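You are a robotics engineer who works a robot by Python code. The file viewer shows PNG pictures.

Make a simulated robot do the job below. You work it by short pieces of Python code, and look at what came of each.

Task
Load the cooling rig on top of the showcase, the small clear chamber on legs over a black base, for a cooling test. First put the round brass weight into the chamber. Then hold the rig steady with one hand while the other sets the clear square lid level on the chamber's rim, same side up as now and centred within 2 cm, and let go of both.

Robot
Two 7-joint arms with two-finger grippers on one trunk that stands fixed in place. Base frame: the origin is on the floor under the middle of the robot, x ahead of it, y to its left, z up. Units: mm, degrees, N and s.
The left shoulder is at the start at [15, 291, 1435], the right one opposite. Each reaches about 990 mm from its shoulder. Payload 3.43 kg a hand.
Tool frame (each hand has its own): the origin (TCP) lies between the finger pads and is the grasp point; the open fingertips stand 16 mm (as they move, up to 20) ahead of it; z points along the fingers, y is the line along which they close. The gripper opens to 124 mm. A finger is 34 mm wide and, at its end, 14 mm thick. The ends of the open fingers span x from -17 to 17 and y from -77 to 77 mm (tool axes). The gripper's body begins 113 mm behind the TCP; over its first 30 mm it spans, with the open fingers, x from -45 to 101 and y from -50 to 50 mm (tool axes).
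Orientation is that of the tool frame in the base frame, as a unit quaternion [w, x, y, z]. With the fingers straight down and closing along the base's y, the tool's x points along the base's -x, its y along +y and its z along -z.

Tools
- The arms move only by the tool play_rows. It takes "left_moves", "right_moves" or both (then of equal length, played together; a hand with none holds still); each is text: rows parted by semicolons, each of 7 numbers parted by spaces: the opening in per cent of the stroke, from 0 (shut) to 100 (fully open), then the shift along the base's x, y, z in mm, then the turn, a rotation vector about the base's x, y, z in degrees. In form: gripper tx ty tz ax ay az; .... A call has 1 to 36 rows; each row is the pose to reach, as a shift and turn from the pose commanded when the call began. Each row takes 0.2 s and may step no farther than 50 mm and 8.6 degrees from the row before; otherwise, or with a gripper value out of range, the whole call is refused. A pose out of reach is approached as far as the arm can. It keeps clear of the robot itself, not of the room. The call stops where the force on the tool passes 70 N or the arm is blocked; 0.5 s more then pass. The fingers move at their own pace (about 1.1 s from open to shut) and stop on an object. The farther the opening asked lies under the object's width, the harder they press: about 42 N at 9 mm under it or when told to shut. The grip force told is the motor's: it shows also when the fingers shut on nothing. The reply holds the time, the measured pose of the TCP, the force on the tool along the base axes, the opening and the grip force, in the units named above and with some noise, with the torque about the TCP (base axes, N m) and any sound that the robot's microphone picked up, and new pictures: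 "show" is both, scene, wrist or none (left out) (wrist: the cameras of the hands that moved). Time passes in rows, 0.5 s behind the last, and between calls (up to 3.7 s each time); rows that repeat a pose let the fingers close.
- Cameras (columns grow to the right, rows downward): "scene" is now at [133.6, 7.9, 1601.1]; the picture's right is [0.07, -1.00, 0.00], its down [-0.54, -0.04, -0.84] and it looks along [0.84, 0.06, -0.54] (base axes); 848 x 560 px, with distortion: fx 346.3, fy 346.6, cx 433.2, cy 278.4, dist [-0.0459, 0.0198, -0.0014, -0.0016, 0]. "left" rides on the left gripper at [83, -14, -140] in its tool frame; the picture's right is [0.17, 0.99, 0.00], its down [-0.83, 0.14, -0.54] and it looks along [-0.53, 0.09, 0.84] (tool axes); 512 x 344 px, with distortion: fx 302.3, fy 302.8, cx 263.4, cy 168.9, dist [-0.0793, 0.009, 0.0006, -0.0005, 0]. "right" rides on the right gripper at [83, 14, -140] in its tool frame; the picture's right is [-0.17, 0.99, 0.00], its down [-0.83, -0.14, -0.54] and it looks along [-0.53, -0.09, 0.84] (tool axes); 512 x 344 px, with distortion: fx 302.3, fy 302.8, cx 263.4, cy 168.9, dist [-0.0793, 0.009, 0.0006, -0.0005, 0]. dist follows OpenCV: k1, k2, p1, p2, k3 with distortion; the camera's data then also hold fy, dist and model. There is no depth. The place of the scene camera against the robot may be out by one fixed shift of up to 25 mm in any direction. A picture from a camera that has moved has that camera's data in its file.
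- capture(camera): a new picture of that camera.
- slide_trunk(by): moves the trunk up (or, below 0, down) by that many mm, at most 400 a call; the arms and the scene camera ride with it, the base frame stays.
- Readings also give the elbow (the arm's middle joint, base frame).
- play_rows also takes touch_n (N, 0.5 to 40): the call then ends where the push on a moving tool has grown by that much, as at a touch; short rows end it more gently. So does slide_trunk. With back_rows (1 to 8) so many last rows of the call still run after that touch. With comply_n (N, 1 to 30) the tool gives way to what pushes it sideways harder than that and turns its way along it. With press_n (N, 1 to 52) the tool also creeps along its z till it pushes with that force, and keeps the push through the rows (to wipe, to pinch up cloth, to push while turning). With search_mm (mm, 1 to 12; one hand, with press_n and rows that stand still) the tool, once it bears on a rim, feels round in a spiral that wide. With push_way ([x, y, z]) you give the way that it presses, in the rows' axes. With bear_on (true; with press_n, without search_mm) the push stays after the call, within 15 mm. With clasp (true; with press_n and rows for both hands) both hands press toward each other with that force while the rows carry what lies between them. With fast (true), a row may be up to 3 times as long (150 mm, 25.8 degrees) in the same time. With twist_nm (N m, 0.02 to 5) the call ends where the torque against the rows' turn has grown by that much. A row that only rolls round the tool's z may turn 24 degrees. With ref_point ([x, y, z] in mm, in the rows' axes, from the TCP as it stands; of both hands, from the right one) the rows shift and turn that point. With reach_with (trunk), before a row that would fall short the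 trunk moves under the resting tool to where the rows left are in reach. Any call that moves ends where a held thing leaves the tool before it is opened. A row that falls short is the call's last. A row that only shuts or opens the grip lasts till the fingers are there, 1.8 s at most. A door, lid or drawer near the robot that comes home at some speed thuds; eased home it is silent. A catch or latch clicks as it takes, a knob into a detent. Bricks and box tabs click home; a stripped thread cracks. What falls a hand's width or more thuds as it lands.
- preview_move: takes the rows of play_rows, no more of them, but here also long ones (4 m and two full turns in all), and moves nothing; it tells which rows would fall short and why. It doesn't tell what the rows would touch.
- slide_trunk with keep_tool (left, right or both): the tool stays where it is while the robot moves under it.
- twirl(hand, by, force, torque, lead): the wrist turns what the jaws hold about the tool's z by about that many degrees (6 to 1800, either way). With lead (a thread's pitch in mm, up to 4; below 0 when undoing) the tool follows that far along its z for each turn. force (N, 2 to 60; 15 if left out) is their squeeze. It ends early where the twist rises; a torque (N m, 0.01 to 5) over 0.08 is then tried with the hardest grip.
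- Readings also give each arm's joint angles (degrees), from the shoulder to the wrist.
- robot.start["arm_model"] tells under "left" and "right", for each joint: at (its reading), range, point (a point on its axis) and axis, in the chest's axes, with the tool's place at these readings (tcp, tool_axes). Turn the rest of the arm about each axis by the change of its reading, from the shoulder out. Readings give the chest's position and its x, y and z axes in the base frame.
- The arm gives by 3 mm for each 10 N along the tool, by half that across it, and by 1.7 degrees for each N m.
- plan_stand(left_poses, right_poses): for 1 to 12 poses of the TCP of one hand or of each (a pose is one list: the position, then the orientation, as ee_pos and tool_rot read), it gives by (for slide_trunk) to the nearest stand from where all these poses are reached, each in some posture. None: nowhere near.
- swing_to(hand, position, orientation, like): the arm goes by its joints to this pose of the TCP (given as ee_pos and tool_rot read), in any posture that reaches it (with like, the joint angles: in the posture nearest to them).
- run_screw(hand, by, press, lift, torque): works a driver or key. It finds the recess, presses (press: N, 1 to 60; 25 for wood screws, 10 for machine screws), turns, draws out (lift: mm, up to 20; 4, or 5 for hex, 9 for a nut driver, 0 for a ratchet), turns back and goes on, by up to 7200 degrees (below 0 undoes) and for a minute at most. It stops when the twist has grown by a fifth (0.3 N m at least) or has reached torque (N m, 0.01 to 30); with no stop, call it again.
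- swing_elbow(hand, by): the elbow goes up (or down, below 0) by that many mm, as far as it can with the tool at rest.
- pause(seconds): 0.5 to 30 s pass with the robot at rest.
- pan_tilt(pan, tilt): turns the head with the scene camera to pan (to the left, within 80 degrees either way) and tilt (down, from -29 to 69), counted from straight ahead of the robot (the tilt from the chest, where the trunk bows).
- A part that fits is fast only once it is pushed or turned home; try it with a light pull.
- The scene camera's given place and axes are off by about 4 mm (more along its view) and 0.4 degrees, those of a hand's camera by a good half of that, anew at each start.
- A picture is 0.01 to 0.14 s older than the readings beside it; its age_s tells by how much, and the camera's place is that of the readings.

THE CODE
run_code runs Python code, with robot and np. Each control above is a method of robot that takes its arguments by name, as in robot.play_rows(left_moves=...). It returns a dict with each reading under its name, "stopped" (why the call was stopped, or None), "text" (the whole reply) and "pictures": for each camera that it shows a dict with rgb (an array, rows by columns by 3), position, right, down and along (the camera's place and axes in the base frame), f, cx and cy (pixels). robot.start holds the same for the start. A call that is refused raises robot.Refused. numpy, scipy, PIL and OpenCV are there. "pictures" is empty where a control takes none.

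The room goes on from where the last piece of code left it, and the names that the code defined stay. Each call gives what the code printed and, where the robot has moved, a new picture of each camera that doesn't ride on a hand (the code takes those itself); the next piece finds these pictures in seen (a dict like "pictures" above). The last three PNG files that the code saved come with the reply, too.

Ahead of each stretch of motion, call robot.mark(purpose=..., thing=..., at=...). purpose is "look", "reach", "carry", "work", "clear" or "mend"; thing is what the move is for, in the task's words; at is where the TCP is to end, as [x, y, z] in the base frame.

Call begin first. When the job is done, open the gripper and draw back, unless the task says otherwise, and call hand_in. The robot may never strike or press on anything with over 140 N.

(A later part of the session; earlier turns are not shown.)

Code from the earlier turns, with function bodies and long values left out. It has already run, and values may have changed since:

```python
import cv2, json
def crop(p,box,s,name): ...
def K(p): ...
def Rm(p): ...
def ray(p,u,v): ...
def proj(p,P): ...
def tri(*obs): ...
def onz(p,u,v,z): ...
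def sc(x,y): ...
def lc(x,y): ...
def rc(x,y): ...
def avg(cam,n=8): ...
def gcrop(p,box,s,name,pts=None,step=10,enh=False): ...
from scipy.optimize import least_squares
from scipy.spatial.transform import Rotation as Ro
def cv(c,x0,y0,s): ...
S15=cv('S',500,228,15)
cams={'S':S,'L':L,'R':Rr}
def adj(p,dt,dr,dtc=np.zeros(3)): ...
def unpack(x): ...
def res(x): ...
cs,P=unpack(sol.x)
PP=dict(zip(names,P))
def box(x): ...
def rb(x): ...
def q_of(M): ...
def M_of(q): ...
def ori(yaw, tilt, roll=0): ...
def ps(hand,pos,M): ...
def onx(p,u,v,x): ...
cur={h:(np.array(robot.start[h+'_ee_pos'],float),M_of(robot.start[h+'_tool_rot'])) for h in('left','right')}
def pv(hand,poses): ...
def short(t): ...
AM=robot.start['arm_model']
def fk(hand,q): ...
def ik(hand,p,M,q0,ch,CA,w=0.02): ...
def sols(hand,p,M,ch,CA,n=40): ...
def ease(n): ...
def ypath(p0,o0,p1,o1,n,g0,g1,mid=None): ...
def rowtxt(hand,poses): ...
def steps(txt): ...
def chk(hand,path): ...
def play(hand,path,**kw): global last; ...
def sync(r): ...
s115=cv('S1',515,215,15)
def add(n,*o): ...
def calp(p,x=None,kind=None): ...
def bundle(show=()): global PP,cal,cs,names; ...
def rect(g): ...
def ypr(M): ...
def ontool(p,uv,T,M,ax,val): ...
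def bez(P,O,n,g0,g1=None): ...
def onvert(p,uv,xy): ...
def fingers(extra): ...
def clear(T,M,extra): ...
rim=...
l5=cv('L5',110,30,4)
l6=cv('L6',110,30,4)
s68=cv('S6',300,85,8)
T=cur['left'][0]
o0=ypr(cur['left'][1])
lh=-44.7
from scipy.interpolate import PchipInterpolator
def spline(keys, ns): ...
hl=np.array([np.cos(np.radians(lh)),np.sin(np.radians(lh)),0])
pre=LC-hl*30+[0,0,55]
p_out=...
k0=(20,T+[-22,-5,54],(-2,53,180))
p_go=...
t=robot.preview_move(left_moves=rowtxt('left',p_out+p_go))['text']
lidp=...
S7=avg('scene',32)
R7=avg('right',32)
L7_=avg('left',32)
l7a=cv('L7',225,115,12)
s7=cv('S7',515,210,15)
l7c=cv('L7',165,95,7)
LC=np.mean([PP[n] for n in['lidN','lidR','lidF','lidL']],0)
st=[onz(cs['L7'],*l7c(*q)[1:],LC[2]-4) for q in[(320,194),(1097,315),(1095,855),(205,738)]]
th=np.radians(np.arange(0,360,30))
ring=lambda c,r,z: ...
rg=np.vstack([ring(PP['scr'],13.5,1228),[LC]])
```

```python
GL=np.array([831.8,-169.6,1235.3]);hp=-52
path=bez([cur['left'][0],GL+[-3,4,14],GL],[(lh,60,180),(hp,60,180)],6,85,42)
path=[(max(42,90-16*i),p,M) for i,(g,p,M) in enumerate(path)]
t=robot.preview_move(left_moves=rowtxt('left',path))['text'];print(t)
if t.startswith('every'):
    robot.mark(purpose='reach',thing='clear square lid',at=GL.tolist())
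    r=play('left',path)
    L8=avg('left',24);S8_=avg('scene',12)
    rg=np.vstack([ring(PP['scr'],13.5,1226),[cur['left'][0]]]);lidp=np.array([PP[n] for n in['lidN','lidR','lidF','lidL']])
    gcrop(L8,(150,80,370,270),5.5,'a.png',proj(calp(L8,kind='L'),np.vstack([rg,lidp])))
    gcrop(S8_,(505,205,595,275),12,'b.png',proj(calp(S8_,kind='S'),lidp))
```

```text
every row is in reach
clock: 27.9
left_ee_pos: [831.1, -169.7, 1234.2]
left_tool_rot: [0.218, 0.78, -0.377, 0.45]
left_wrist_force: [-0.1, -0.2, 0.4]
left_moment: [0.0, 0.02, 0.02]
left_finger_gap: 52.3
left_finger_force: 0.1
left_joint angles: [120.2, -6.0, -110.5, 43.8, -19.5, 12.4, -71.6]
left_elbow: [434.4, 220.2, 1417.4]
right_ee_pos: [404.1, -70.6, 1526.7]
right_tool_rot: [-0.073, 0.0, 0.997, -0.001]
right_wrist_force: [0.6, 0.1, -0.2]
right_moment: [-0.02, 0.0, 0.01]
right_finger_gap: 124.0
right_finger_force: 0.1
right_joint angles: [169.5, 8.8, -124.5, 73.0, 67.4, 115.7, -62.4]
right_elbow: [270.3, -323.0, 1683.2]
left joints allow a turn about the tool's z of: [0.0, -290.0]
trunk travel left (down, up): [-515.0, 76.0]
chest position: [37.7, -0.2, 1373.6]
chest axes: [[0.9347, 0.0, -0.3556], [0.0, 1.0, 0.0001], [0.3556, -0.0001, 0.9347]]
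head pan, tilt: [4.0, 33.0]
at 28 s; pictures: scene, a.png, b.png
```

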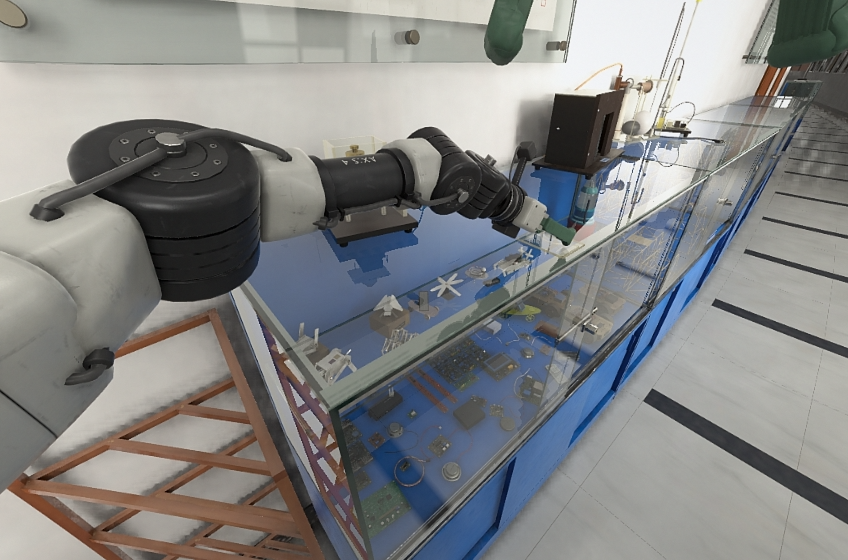

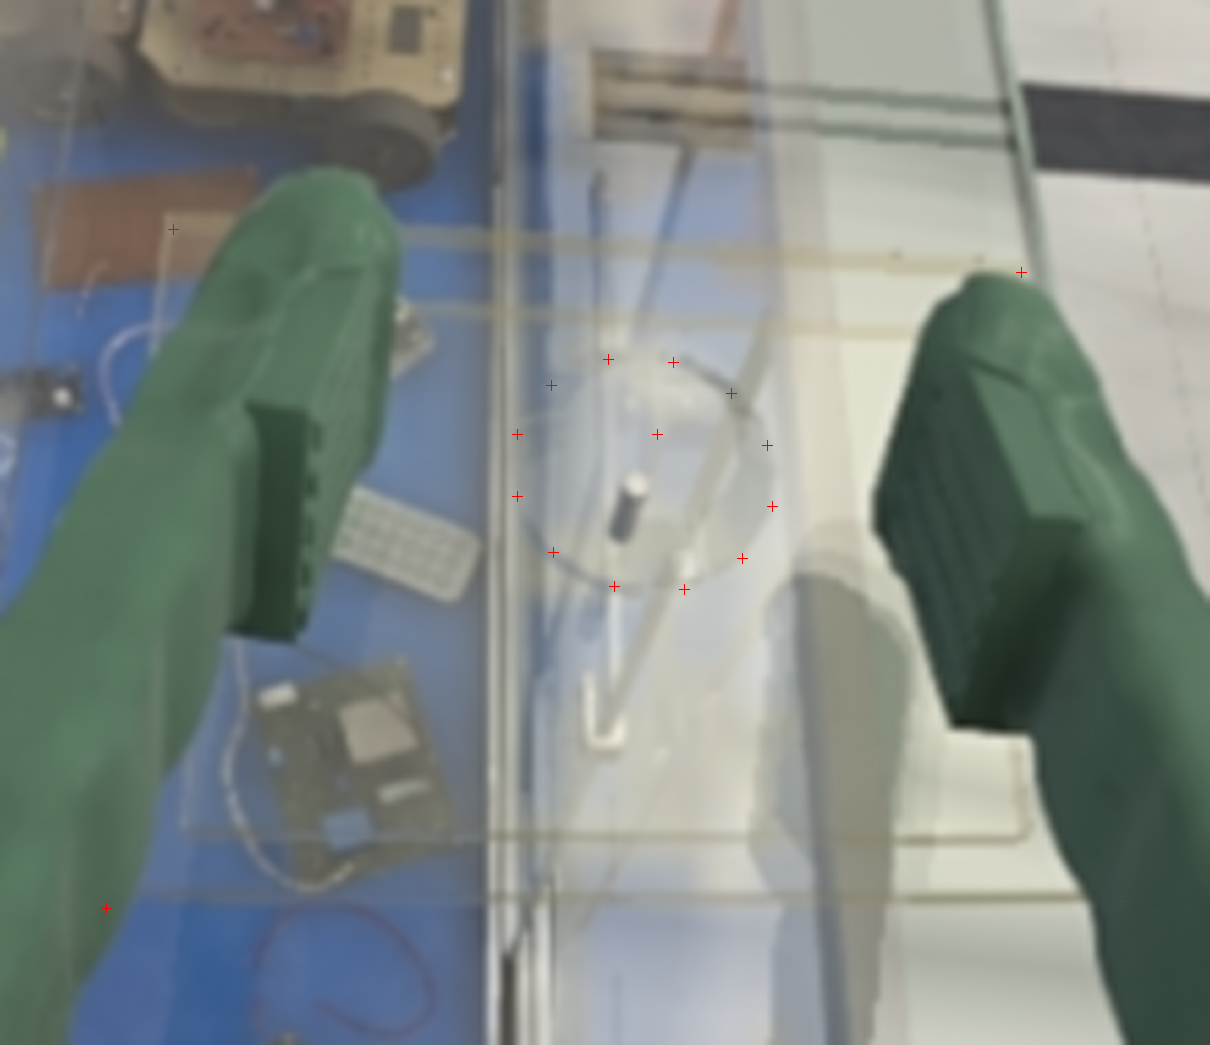

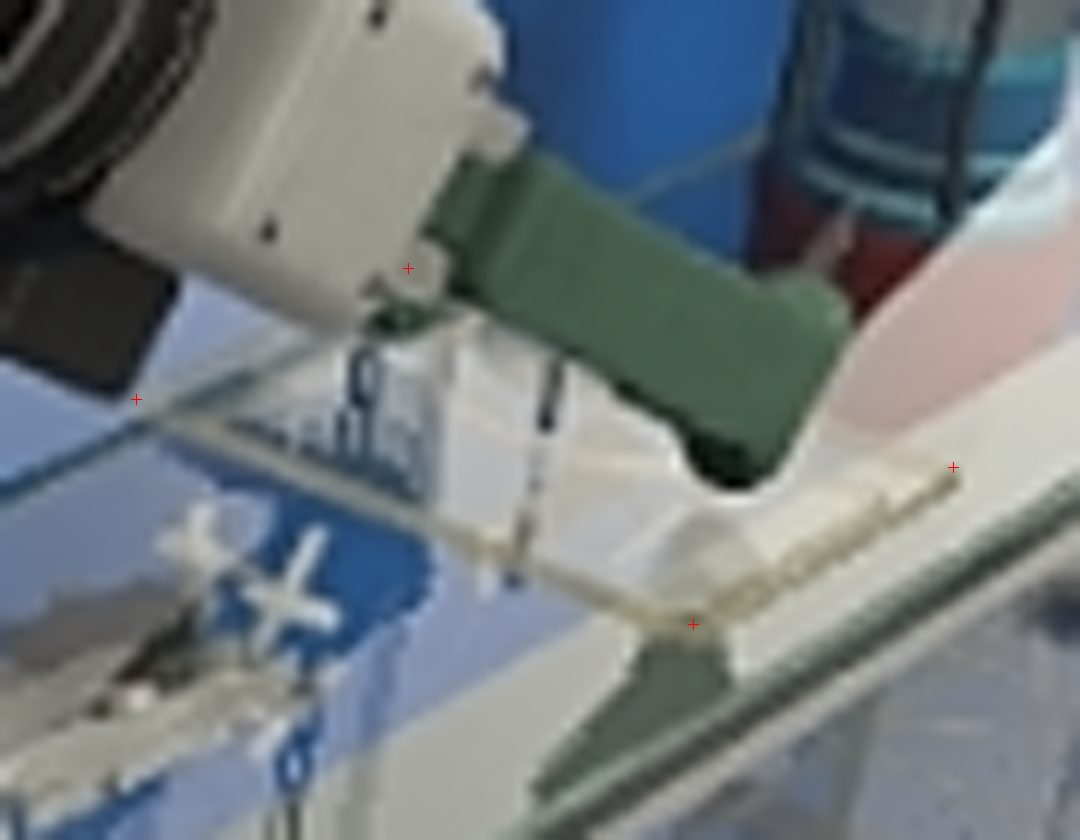

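```python
M=ori(hp,60,180);GL2=GL+[0.8,-0.6,0]
r=play('left',[(32,GL2,M),(24,GL2,M),(12,GL2,M)])
grip=r
L9=avg('left',24);S9_=avg('scene',12)
gcrop(L9,(150,80,370,270),5.5,'a.png',proj(calp(L9,kind='L'),lidp))
gcrop(S9_,(505,205,595,275),12,'b.png',proj(calp(S9_,kind='S'),lidp))
```

```text
clock: 29.2
left_ee_pos: [831.1, -169.6, 1234.9]
left_tool_rot: [0.219, 0.78, -0.377, 0.449]
left_wrist_force: [0.1, 0.1, -0.5]
left_mean force: [-0.09, 0.04, 0.28]
left_moment: [-0.01, 0.03, 0.01]
left_finger_gap: 25.5
left_finger_force: 38.9
left_joint angles: [120.1, -6.2, -110.5, 43.1, -19.4, 12.9, -71.7]
left_elbow: [434.8, 216.9, 1413.3]
right_ee_pos: [404.0, -70.5, 1526.7]
right_tool_rot: [-0.074, 0.0, 0.997, -0.001]
right_wrist_force: [-0.3, -0.3, -0.3]
right_mean force: [-0.05, 0.17, 0.0]
right_moment: [0.0, 0.0, 0.0]
right_finger_gap: 124.0
right_finger_force: 0.1
right_joint angles: [169.5, 8.8, -124.5, 73.0, 67.4, 115.7, -62.4]
right_elbow: [270.3, -323.0, 1683.2]
left joints allow a turn about the tool's z of: [0.0, -300.0]
trunk travel left (down, up): [-515.0, 76.0]
chest position: [37.6, -0.1, 1373.6]
chest axes: [[0.9347, 0.0, -0.3554], [0.0, 1.0, 0.0], [0.3554, 0.0, 0.9347]]
head pan, tilt: [4.0, 33.0]
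at 29 s; pictures: scene, a.png, b.png
```

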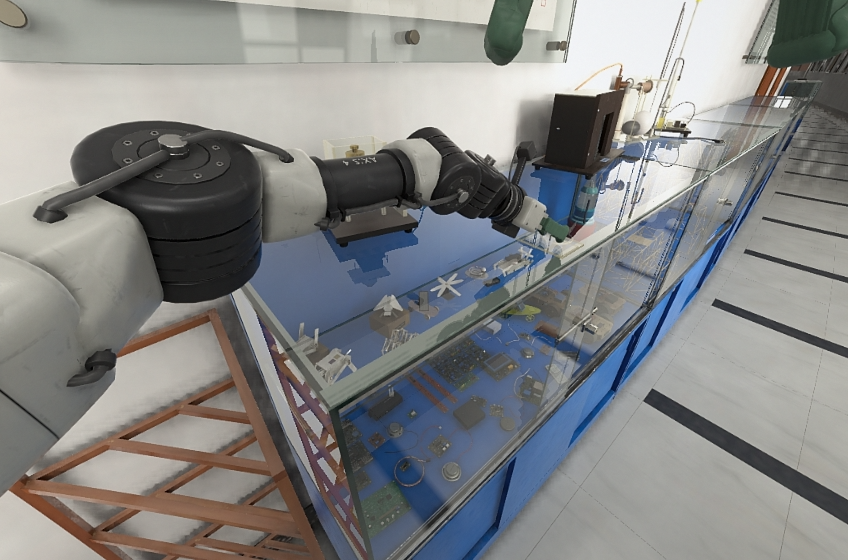

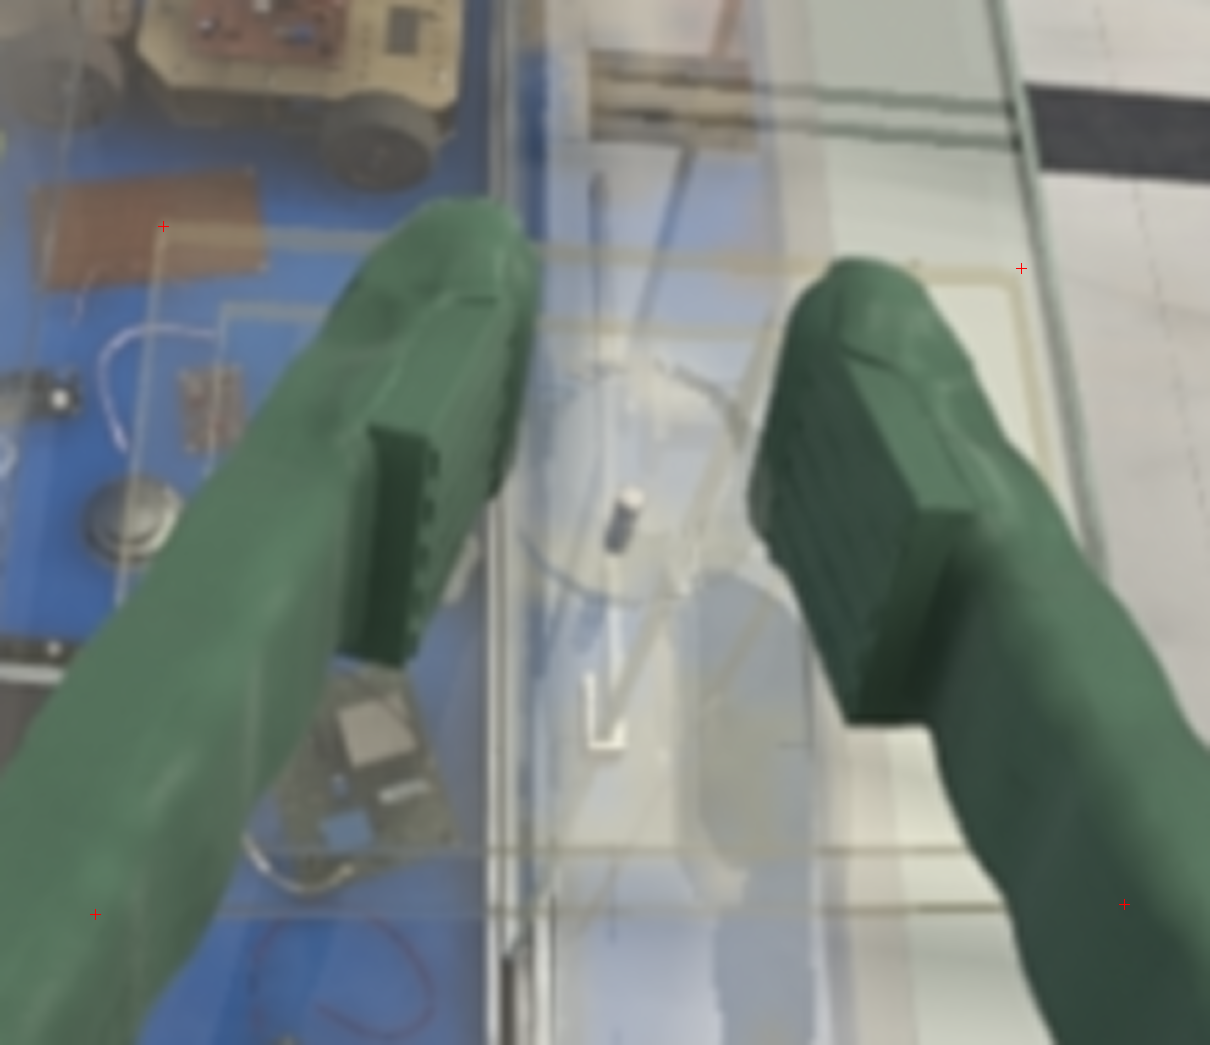

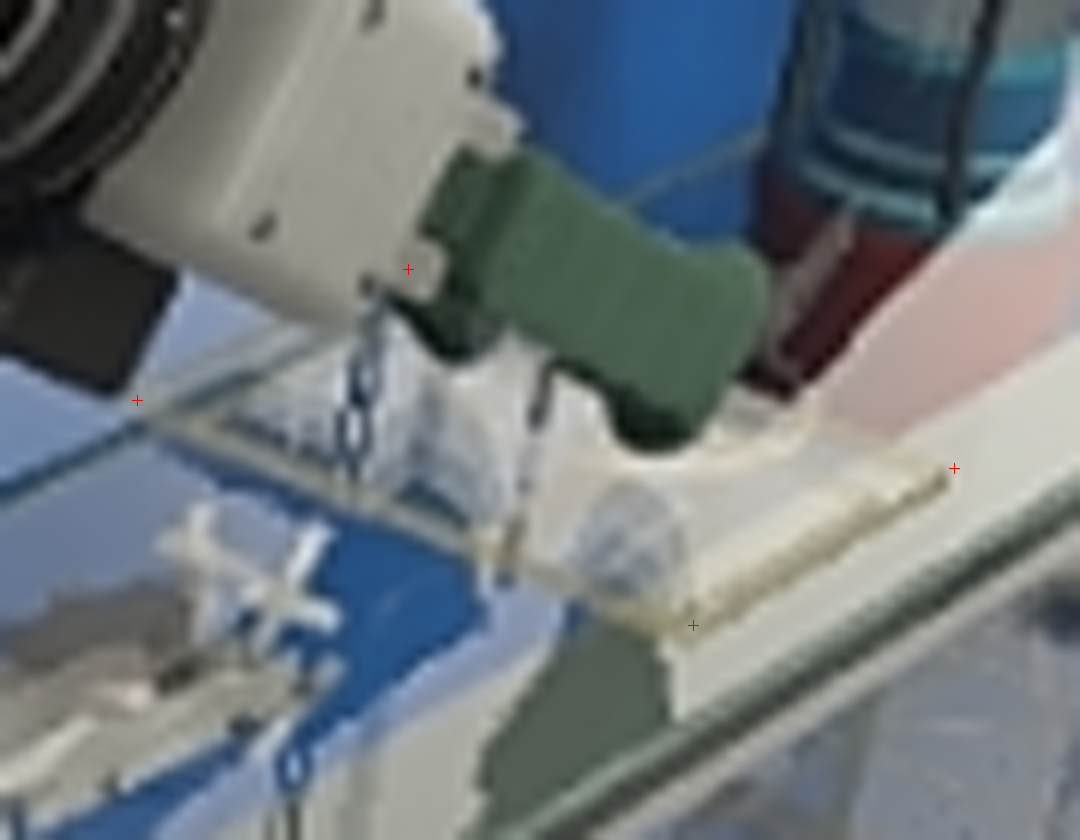

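```python
C=np.mean([PP[n] for n in['cFL','cFR','cBR','cBL']],0);ang=31.6
a=np.array([np.cos(np.radians(ang)),np.sin(np.radians(ang)),0]);b=np.array([-a[1],a[0],0])
print(C,(PP['plate']-C)@a,(PP['plate']-C)@b,(PP['lFR']-C)@a,(PP['lFR']-C)@b,(PP['bFR']-C)@a,(PP['bFR']-C)@b,onvert(cs['S6'],s68(838,955)[1:],PP['plate']))
HV=np.array([898,218,1438.])
pl=spline([(12,GL2,(hp,60,180)),(12,GL2+[-3,4,28],(hp,60,180)),(12,[797,-30,1375],(-33,60,180)),(12,[825,155,1442],(0,60,180)),(12,HV+[-12,-7,1],(21,60,180)),(12,HV,(24,60,180))],[3,6,6,4,2])
chk('left',pl+[(12,[908,222,1420],ori(24,60,180)),(12,[908,222,1400],ori(24,60,180))])
ch=np.array(last['chest position']);CA=np.array(last['chest axes']).T;qr=np.array(last['right_joint angles'])
GH=C-a*55+b*((PP['plate']-C)@b);GH[2]=1252
MH=ori(ang,72,180);preH=GH-a*95+[0,0,40]
for seed in([115,-5,-123,50,0,0,-57],[108,0,-100,50,0,0,-80]):
    qp,e=ik('right',preH,MH,seed,ch,CA);qh,e2=ik('right',GH,MH,qp,ch,CA);print(qp.round(),e,qh.round(),e2)
    for s in np.linspace(0,1,8):
        p,Mx,pts=fk('right',qr+(qp-qr)*s);print('  ',(ch+CA@p).round(),(CA@Mx[:,2]).round(2),(ch+CA@pts[5]).round(),(ch+CA@pts[3]).round())
```

```text
[ 908.10810429  222.12808964 1376.71331354] -61.465778773554064 -75.07435590491254 -30.552463981157594 -38.47993583258971 -102.02722250741162 -85.55567421222669 [ 895.2  125.3 1253.2]
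23 (np.float64(38.2), np.float64(6.2)) every row is in reach
[ 125.   10. -108.   77.  -18.  -25.  -60.] 0.0055214275194441775 [ 117.   -7. -111.   42.  -13.  -10.  -65.] 0.012539286873814802
   [ 404.  -70. 1529.] [-0.15 -0.   -0.99] [ 440.  -70. 1771.] [ 272. -324. 1685.]
   [ 384.   15. 1518.] [-0.42  0.3  -0.86] [ 487.  -59. 1728.] [ 305. -324. 1660.]
   [ 407.   97. 1525.] [-0.5   0.6  -0.62] [ 529.  -50. 1678.] [ 335. -325. 1632.]
   [ 473.  163. 1527.] [-0.37  0.84 -0.39] [ 564.  -44. 1622.] [ 361. -325. 1601.]
   [ 571.  197. 1504.] [-0.09  0.97 -0.24] [ 592.  -40. 1561.] [ 385. -326. 1567.]
   [ 675.  193. 1450.] [ 0.26  0.95 -0.19] [ 611.  -38. 1497.] [ 404. -327. 1530.]
   [ 763.  151. 1374.] [ 0.58  0.78 -0.24] [ 621.  -39. 1432.] [ 420. -327. 1492.]
   [ 820.   80. 1292.] [ 0.81  0.5  -0.31] [ 621.  -43. 1368.] [ 431. -328. 1453.]
[119.  12. -97.  77. -22. -28. -69.] 0.006186540717840946 [ 113.   -6. -101.   42.  -15.  -12.  -76.] 0.01260570164652173
   [ 404.  -70. 1529.] [-0.15 -0.   -0.99] [ 440.  -70. 1771.] [ 272. -324. 1685.]
   [ 380.   19. 1521.] [-0.44  0.32 -0.84] [ 488.  -58. 1727.] [ 309. -325. 1657.]
   [ 401.  104. 1536.] [-0.53  0.62 -0.58] [ 530.  -49. 1677.] [ 342. -327. 1624.]
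   [ 469.  170. 1545.] [-0.39  0.86 -0.31] [ 566.  -42. 1621.] [ 371. -329. 1587.]
   [ 569.  203. 1526.] [-0.1   0.99 -0.14] [ 593.  -38. 1560.] [ 395. -331. 1547.]
   [ 677.  198. 1471.] [ 0.27  0.96 -0.11] [ 611.  -37. 1497.] [ 414. -334. 1505.]
   [ 766.  154. 1386.] [ 0.59  0.78 -0.19] [ 621.  -38. 1432.] [ 428. -336. 1460.]
   [ 820.   80. 1292.] [ 0.81  0.5  -0.31] [ 621.  -43. 1368.] [ 436. -339. 1415.]
at 29 s; pictures: scene
```

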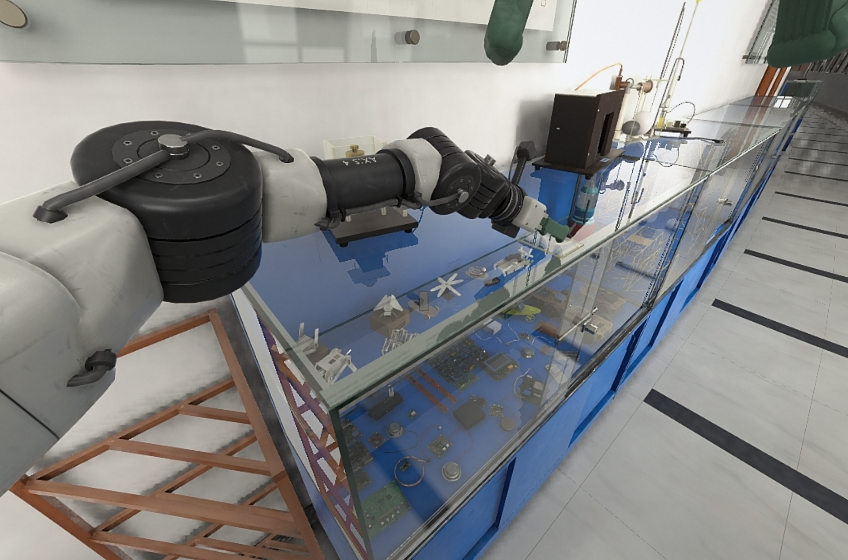

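```python
qp,_=ik('right',preH,MH,[115,-5,-123,50,0,0,-57],ch,CA)
lo,hi=np.array(AM['right']['range']).T
def qpath(x,s): 
    x=x.reshape(2,7);return (1-s)**3*qr+3*s*(1-s)**2*x[0]+3*s*s*(1-s)*x[1]+s**3*qp
P0r=cur['right'][0];Pm=np.array([620,-90,1370.])
def cost(x):
    r=[];prevM=None;prevp=None
    for s in np.linspace(0,1,13):
        q=qpath(x,s);p,Mx,pts=fk('right',q);p=ch+CA@p
        r.append((p-((1-s)**2*P0r+2*s*(1-s)*Pm+s*s*preH))/12)
        r.append(np.maximum(0,q-(hi-25*s))/2)
        if prevM is not None:r.append(np.degrees(cv2.Rodrigues(Mx@prevM.T)[0].ravel())/4);r.append((q-pq)/8)
        prevM=Mx;pq=q
    return np.concatenate(r)
so=least_squares(cost,np.r_[qr+(qp-qr)/3,qr+(qp-qr)*2/3])
def rpath(n):
    out=[]
    for s in ease(n):
        q=qpath(so.x,s);p,Mx,pts=fk('right',q);Mw=Ro.from_matrix(CA@Mx).as_matrix();out.append((100-76*s,ch+CA@p,Mw))
    out[-1]=(24,preH,MH);return out
for s in np.linspace(0,1,9):
    q=qpath(so.x,s);p,Mx,pts=fk('right',q);print(q.round(),(ch+CA@p).round(),(CA@Mx[:,2]).round(2),(CA@Mx[:,0]).round(2),(ch+CA@pts[5]).round(),(ch+CA@pts[3]).round())
pr=rpath(26);chk('right',pr)
```

```text
[ 170.    9. -124.   73.   67.  116.  -62.] [ 404.  -70. 1529.] [-0.15 -0.   -0.99] [-0.99  0.    0.15] [ 440.  -70. 1771.] [ 272. -324. 1685.]
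[ 167.   10. -138.   70.   57.  102.  -71.] [ 457.  -72. 1491.] [-0.3   0.18 -0.94] [-0.91  0.24  0.34] [ 530. -116. 1720.] [ 291. -334. 1670.]
[ 164.   12. -145.   72.   47.   88.  -76.] [ 509.  -67. 1457.] [-0.31  0.42 -0.85] [-0.76  0.42  0.49] [ 586. -170. 1666.] [ 306. -356. 1654.]
[ 161.   16. -148.   75.   36.   72.  -78.] [ 562.  -58. 1425.] [-0.22  0.63 -0.74] [-0.57  0.53  0.62] [ 617. -212. 1607.] [ 319. -382. 1635.]
[ 157.   20. -146.   80.   25.   56.  -78.] [ 615.  -42. 1392.] [-0.06  0.77 -0.64] [-0.36  0.58  0.73] [ 630. -231. 1547.] [ 332. -404. 1613.]
[ 152.   22. -140.   84.   14.   38.  -76.] [ 667.  -20. 1361.] [ 0.15  0.82 -0.55] [-0.14  0.56  0.81] [ 631. -222. 1494.] [ 348. -416. 1587.]
[ 145.   22. -132.   86.    3.   19.  -72.] [ 720.    8. 1334.] [ 0.38  0.8  -0.47] [0.04 0.49 0.87] [ 628. -187. 1450.] [ 371. -412. 1555.]
[ 136.   18. -121.   84.   -7.   -2.  -66.] [ 774.   42. 1315.] [ 0.61  0.69 -0.39] [0.18 0.36 0.91] [ 625. -128. 1411.] [ 401. -385. 1513.]
[ 125.   10. -108.   77.  -18.  -25.  -60.] [ 820.   80. 1292.] [ 0.81  0.5  -0.31] [0.26 0.16 0.95] [ 621.  -43. 1368.] [ 431. -328. 1453.]
26 (np.float64(23.8), np.float64(7.2)) right hand would fall short: row 10, 11, 12, 13, 14, 15, 16, 17, 18, 19, 20, 21, 22, 23, 24, 25, 26 (row 10: joint 3, 5 at its end (1 is at the shoulder); short by 22.0 mm and 7.0 degrees; the last pose is in reach with the trunk moved by 50.0 mm; with reach_with the robot looks for a place from which the rows are in reach)
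at 29 s; pictures: scene
```

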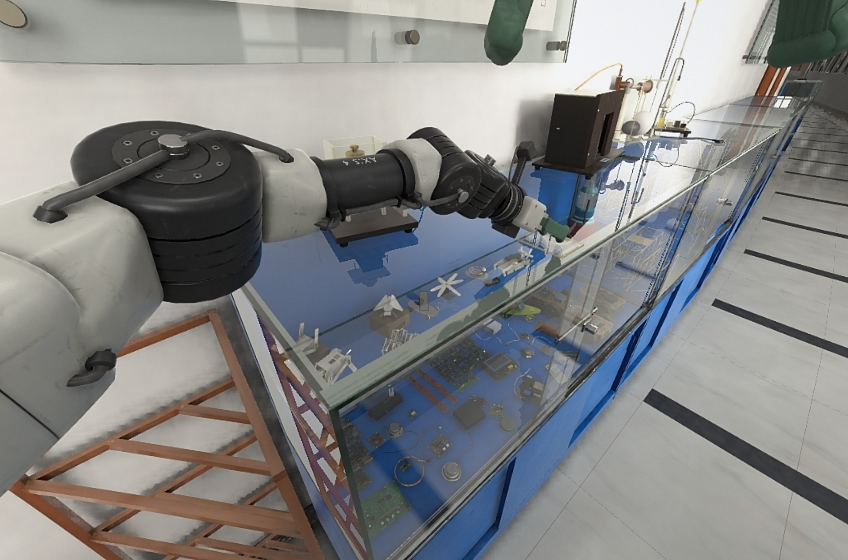

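```python
robot.mark(purpose='carry',thing='clear square lid',at=HV.tolist())
r=play('left',pl)
L10=avg('left',24);S10=avg('scene',16)
rim=np.array([PP[n] for n in['cFL','cFR','cBR','cBL']])
gcrop(L10,(150,80,370,270),5.5,'a.png',proj(calp(L10,kind='L'),rim))
gcrop(S10,(300,85,440,225),8,'b.png',proj(calp(S10,kind='S'),rim))
```

```text
clock: 34.7
left_ee_pos: [898.3, 217.2, 1437.8]
left_tool_rot: [-0.107, 0.846, 0.185, 0.489]
left_wrist_force: [0.0, 0.1, -1.8]
left_moment: [0.03, -0.01, 0.0]
left_finger_gap: 25.5
left_finger_force: 36.9
left_joint angles: [133.8, -4.4, -88.8, 20.3, -66.7, -34.3, -53.4]
left_elbow: [406.2, 228.7, 1515.9]
right_ee_pos: [404.5, -71.1, 1527.0]
right_tool_rot: [-0.073, 0.0, 0.997, -0.001]
right_wrist_force: [0.1, -0.1, -0.2]
right_moment: [0.0, 0.03, -0.02]
right_finger_gap: 124.0
right_finger_force: 0.0
right_joint angles: [169.6, 8.8, -124.3, 73.0, 67.1, 115.9, -62.5]
right_elbow: [272.8, -327.8, 1684.8]
left joints allow a turn about the tool's z of: [60.0, -360.0]
trunk travel left (down, up): [-515.0, 76.0]
chest position: [37.6, -0.8, 1371.6]
chest axes: [[0.9342, 0.0001, -0.3569], [0.0, 1.0, 0.0003], [0.3569, -0.0002, 0.9342]]
head pan, tilt: [4.0, 33.0]
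at 35 s; pictures: scene, a.png, b.png
```

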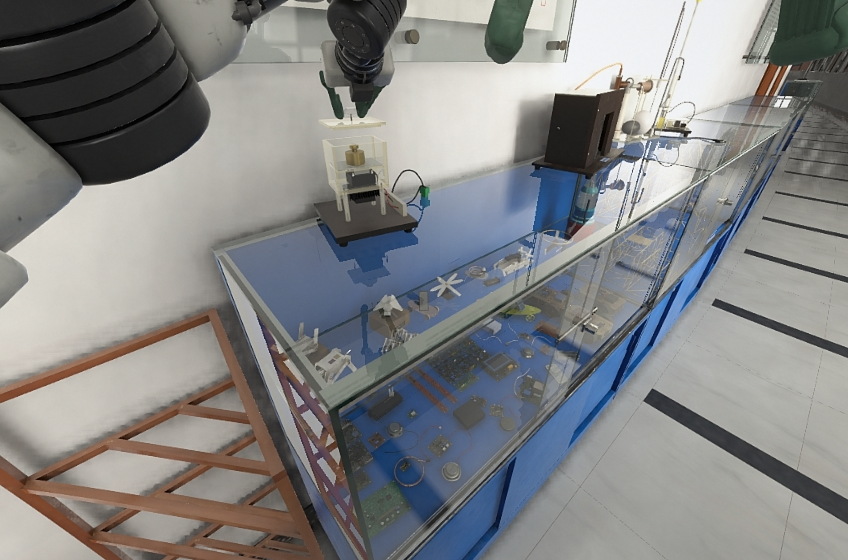

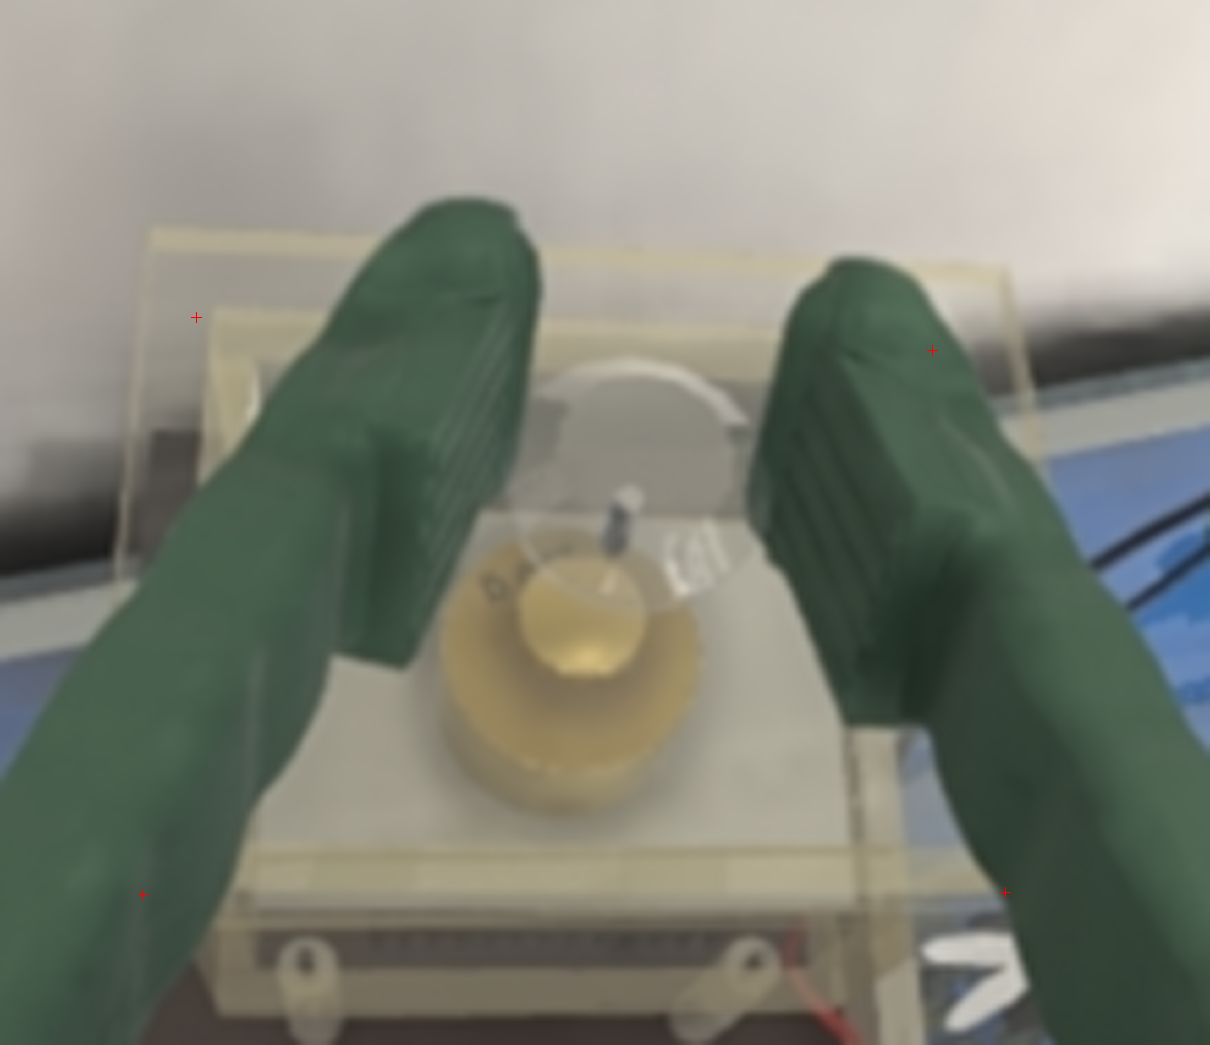

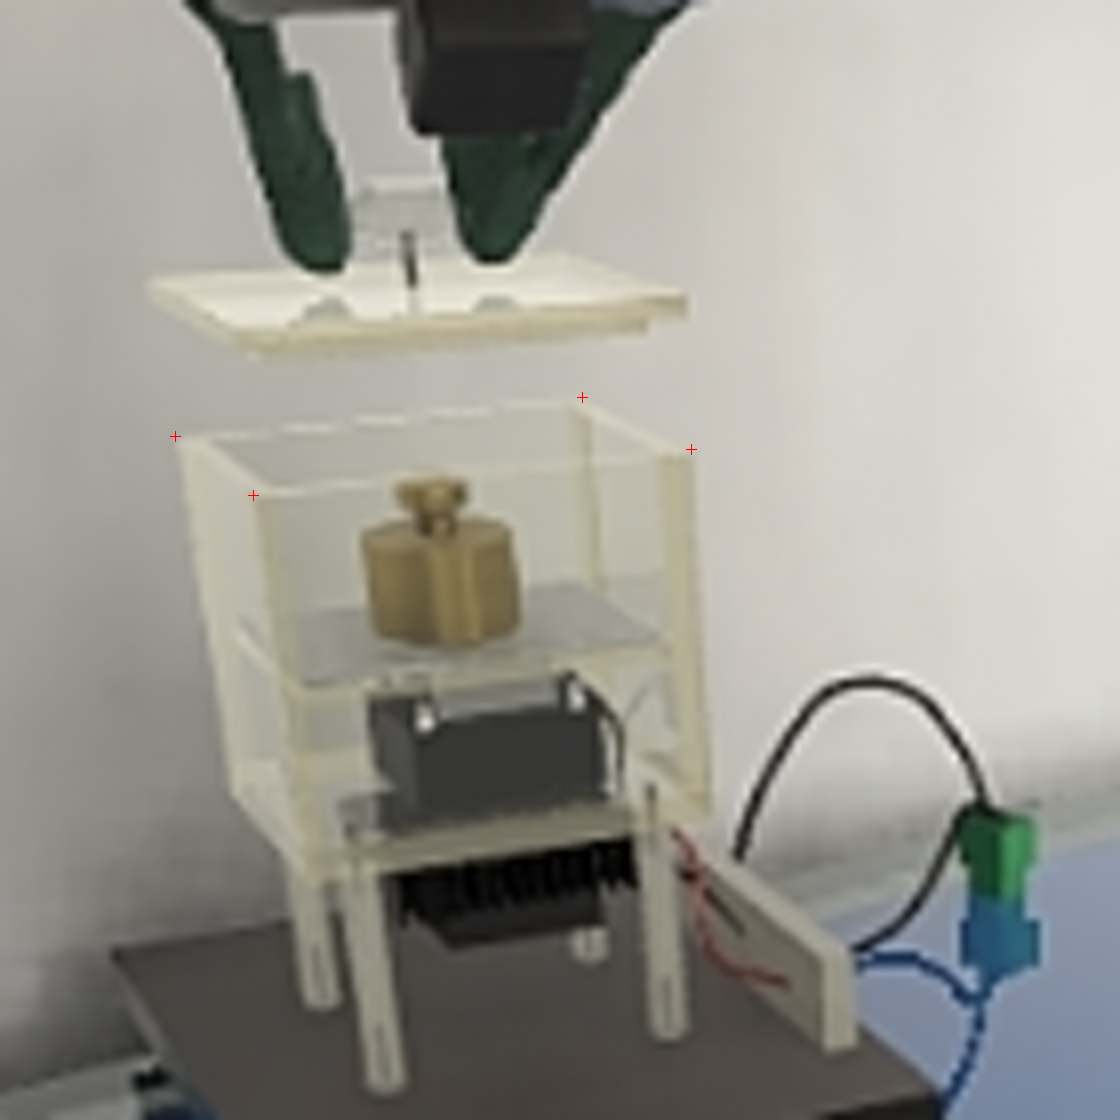

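```python
cur['right']=(np.array(last['right_ee_pos']),M_of(last['right_tool_rot']))
ch=np.array(last['chest position']);CA=np.array(last['chest axes']).T;qr=np.array(last['right_joint angles']);P0r=cur['right'][0]
preH=GH-a*85-b*8+[0,0,28];MP=ori(ang+4,72,180)
qp,_=ik('right',preH,MP,[115,5,-105,60,0,0,-65],ch,CA);print(qp.round())
def cost(x):
    r=[];prevM=None
    for s in np.linspace(0,1,13):
        q=qpath(x,s);p,Mx,pts=fk('right',q);p=ch+CA@p
        r.append((p-((1-s)**2*P0r+2*s*(1-s)*Pm+s*s*preH))/wp)
        r.append(np.maximum(0,q-(hi-40*s))/2);r.append([max(0,j3min-q[2])/1.])
        if prevM is not None:r.append(np.degrees(cv2.Rodrigues(Mx@prevM.T)[0].ravel())/4);r.append((q-pq)/6)
        prevM=Mx;pq=q
    return np.concatenate(r)
def rpath(x,n):
    out=[]
    for s in ease(n):
        q=qpath(x,s);p,Mx,pts=fk('right',q);out.append((100-74*min(1,1.5*s),ch+CA@p,Ro.from_matrix(CA@Mx).as_matrix()))
    out[-1]=(26,preH,MP);return out
cands=[]
for Pm,wp,j3min in[([560,-60,1340],15,-130),([500,-40,1330],15,-128),([620,-40,1380],20,-128),([460,-90,1330],15,-135)]:
    Pm=np.array(Pm,float);so=least_squares(cost,np.r_[qr+(qp-qr)/3,qr+(qp-qr)*2/3])
    pr=rpath(so.x,26);cands.append((so.x,pr));print(Pm,[p.round().tolist() for g,p,M in pr[3::4]]);chk('right',pr+[(26,GH,MH)])
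```

```text
[ 123.   11. -108.   73.  -14.  -19.  -65.]
[ 560.  -60. 1340.] [[447.0, -68.0, 1487.0], [500.0, -55.0, 1438.0], [568.0, -31.0, 1388.0], [650.0, -2.0, 1341.0], [739.0, 31.0, 1306.0], [811.0, 63.0, 1287.0]]
27 (np.float64(89.9), np.float64(6.9)) every row is in reach
[ 500.  -40. 1330.] [[435.0, -64.0, 1484.0], [478.0, -46.0, 1435.0], [539.0, -21.0, 1384.0], [622.0, 8.0, 1336.0], [721.0, 37.0, 1303.0], [806.0, 65.0, 1286.0]]
27 (np.float64(89.9), np.float64(6.9)) every row is in reach
[ 620.  -40. 1380.] [[457.0, -64.0, 1496.0], [521.0, -47.0, 1455.0], [598.0, -21.0, 1409.0], [681.0, 9.0, 1361.0], [759.0, 38.0, 1318.0], [816.0, 66.0, 1290.0]]
27 (np.float64(89.9), np.float64(7.0)) every row is in reach
[ 460.  -90. 1330.] [[427.0, -74.0, 1484.0], [463.0, -66.0, 1435.0], [519.0, -45.0, 1383.0], [603.0, -14.0, 1336.0], [710.0, 22.0, 1303.0], [804.0, 61.0, 1287.0]]
27 (np.float64(89.9), np.float64(6.8)) every row is in reach
at 35 s; pictures: scene
```

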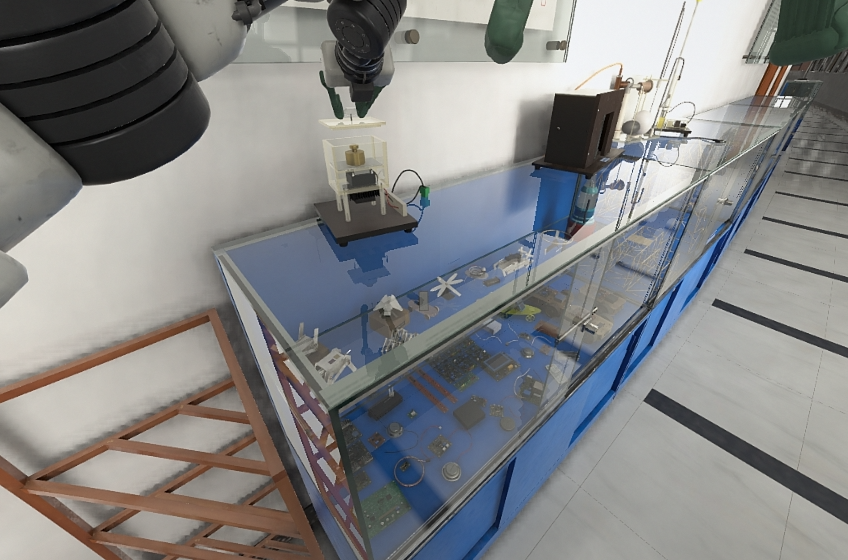

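```python
robot.mark(purpose='reach',thing='cooling rig',at=GH.tolist())
r=play('right',cands[0][1])
R11_=avg('right',16);S11=avg('scene',12)
pf=PP['plate'];pts=np.array([pf,pf+[0,0,27],pf+a*100+[0,0,27],PP['bFR'],PP['lFR'],PP['bFL'],PP['lFL']])
gcrop(R11_,(0,0,512,344),2.5,'a.png',proj(calp(R11_,kind='R'),pts))
gcrop(S11,(300,105,480,265),6,'b.png',proj(calp(S11,kind='S'),pts))
```

```text
clock: 40.3
left_ee_pos: [898.7, 218.0, 1437.8]
left_tool_rot: [-0.106, 0.847, 0.184, 0.488]
left_wrist_force: [-0.3, 0.1, -0.2]
left_moment: [0.02, -0.02, 0.0]
left_finger_gap: 25.1
left_finger_force: 37.1
left_joint angles: [133.6, -4.2, -88.8, 20.5, -66.7, -34.3, -53.3]
left_elbow: [409.9, 232.3, 1513.8]
right_ee_pos: [832.6, 79.0, 1281.6]
right_tool_rot: [-0.181, 0.77, 0.248, 0.56]
right_wrist_force: [0.2, 0.3, -0.3]
right_moment: [-0.04, -0.01, -0.02]
right_finger_gap: 31.5
right_finger_force: 0.0
right_joint angles: [129.8, 7.4, -121.5, 73.4, -7.9, -17.2, -54.3]
right_elbow: [425.1, -314.0, 1471.3]
right joints allow a turn about the tool's z of: [310.0, -140.0]
trunk travel left (down, up): [-515.0, 76.0]
chest position: [38.6, 0.4, 1372.1]
chest axes: [[0.9346, 0.0, -0.3556], [0.0, 1.0, -0.0001], [0.3556, 0.0001, 0.9346]]
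head pan, tilt: [4.0, 33.0]
at 40 s; pictures: scene, a.png, b.png
```

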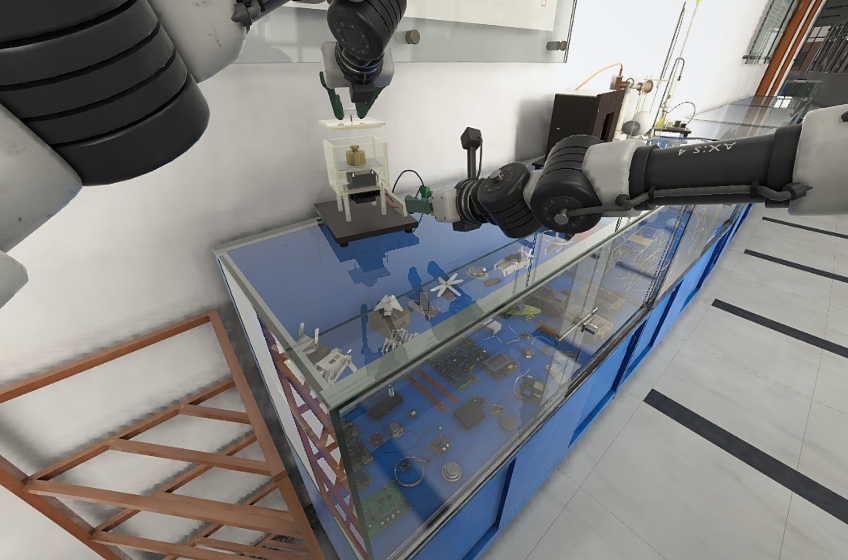

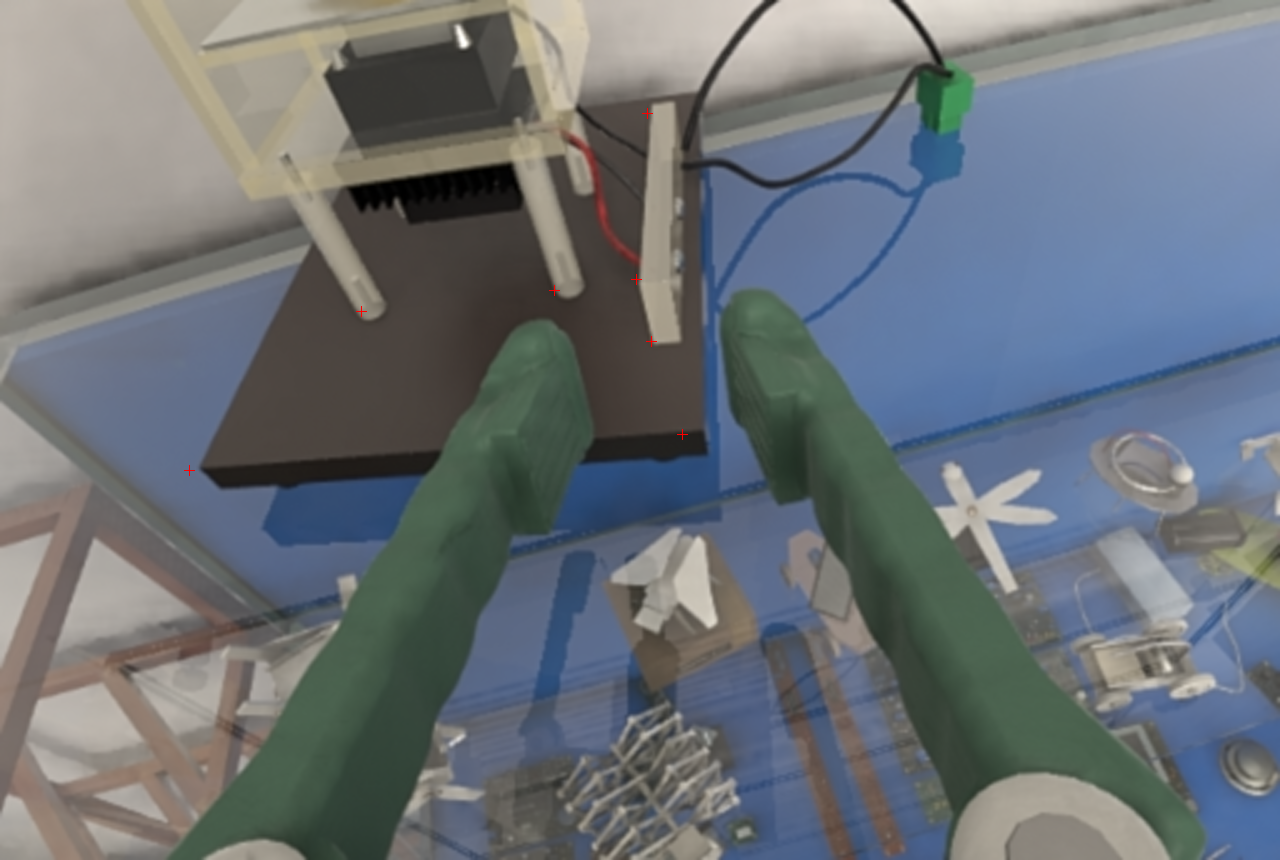

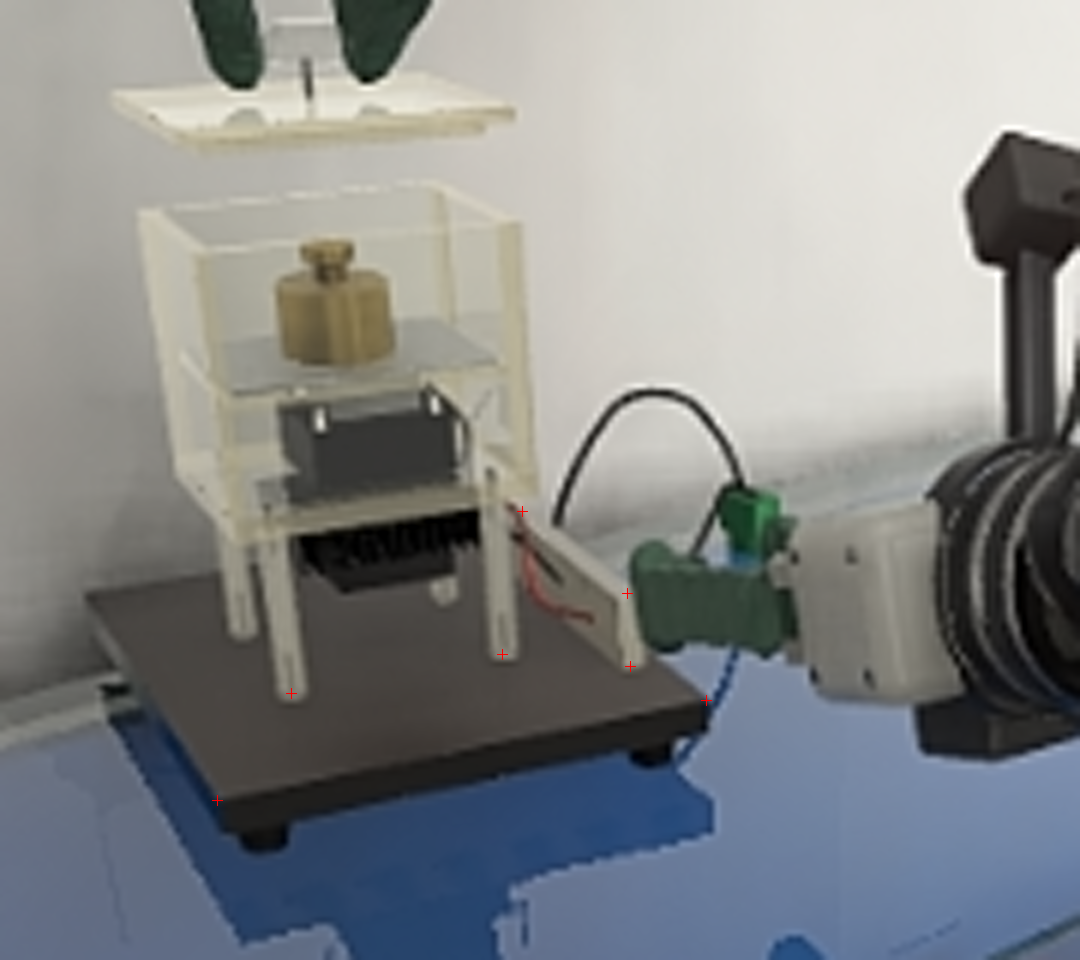

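```python
r11=cv('R11',0,0,2.5);s11=cv('S11',300,105,6)
Tm=np.array(last['right_ee_pos']);Mm=M_of(last['right_tool_rot']);S11c=calp(S11,kind='S')
for cam in(R11_,calp(R11_,kind='R')):
    print([ontool(cam,r11(*q)[1:],Tm,Mm,0,x) for q,x in[((540,335),13),((755,305),13),((550,531),-15),((780,501),-15)]])
    pb=onz(cam,*r11(666,343)[1:],1226.6);print('plate',pb,(pb-C)@a,(pb-C)@b,onvert(cam,r11(656,283)[1:],pb))
    pe=onz(cam,*r11(663,104)[1:],1254);print(pe,(pe-C)@a,(pe-C)@b,np.linalg.norm(onz(cam,*r11(652,343)[1:],1226.6)-onz(cam,*r11(681,343)[1:],1226.6)))
    for q in[(201,469),(706,430),(570,288),(372,311)]:
        p=onz(cam,*r11(*q)[1:],1226.6);print('  ',p,round((p-C)@a,1),round((p-C)@b,1))
    w=tri((cam,*r11(640,262)[1:]),(S11c,*s11(592,617)[1:]))[0];print('wire',w,(w-C)@a)
gcrop(R11_,(215,25,305,150),8,'a.png')
```

```text
[array([ 13. , -23.3,  16.5]), array([13. , 25.4, 14.7]), array([-15. , -23.6, -18.7]), array([-15. ,  24. , -18.9])]
plate [ 893.1  123.3 1226.6] -64.56733274237264 -76.3105106727144 [ 893.7  122.6 1252.6]
[ 986.2  178.7 1254. ] 43.75726401708749 -77.90792636700394 9.940321926376438
   [ 778.1  240.  1226.6] -101.4 83.3
   [ 867.    92.5 1226.6] -102.9 -88.9
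   [ 902.9  171.9 1226.6] -30.8 -40.1
   [ 861.7  239.7 1226.6] -30.3 39.3
wire [ 911.6  142.5 1239.6] -38.749855066100736
[array([ 13. , -19.2,  18.9]), array([13. , 29.2, 17.5]), array([-15. , -19.5, -15.9]), array([-15. ,  28. , -15.8])]
plate [ 896.7  121.  1226.6] -62.70628336318883 -80.1558318827357 [ 897.2  120.4 1252.4]
[ 988.3  175.8 1254. ] 44.0263314514746 -81.47830487855587 9.808669634563126
   [ 782.2  236.2 1226.6] -99.9 78.0
   [ 870.9   90.3 1226.6] -100.8 -92.8
   [ 906.2  169.2 1226.6] -29.4 -44.1
   [ 865.1  236.1 1226.6] -29.3 34.4
wire [ 918.2  143.3 1236.6] -32.70926857598054
at 40 s; pictures: a.png
```

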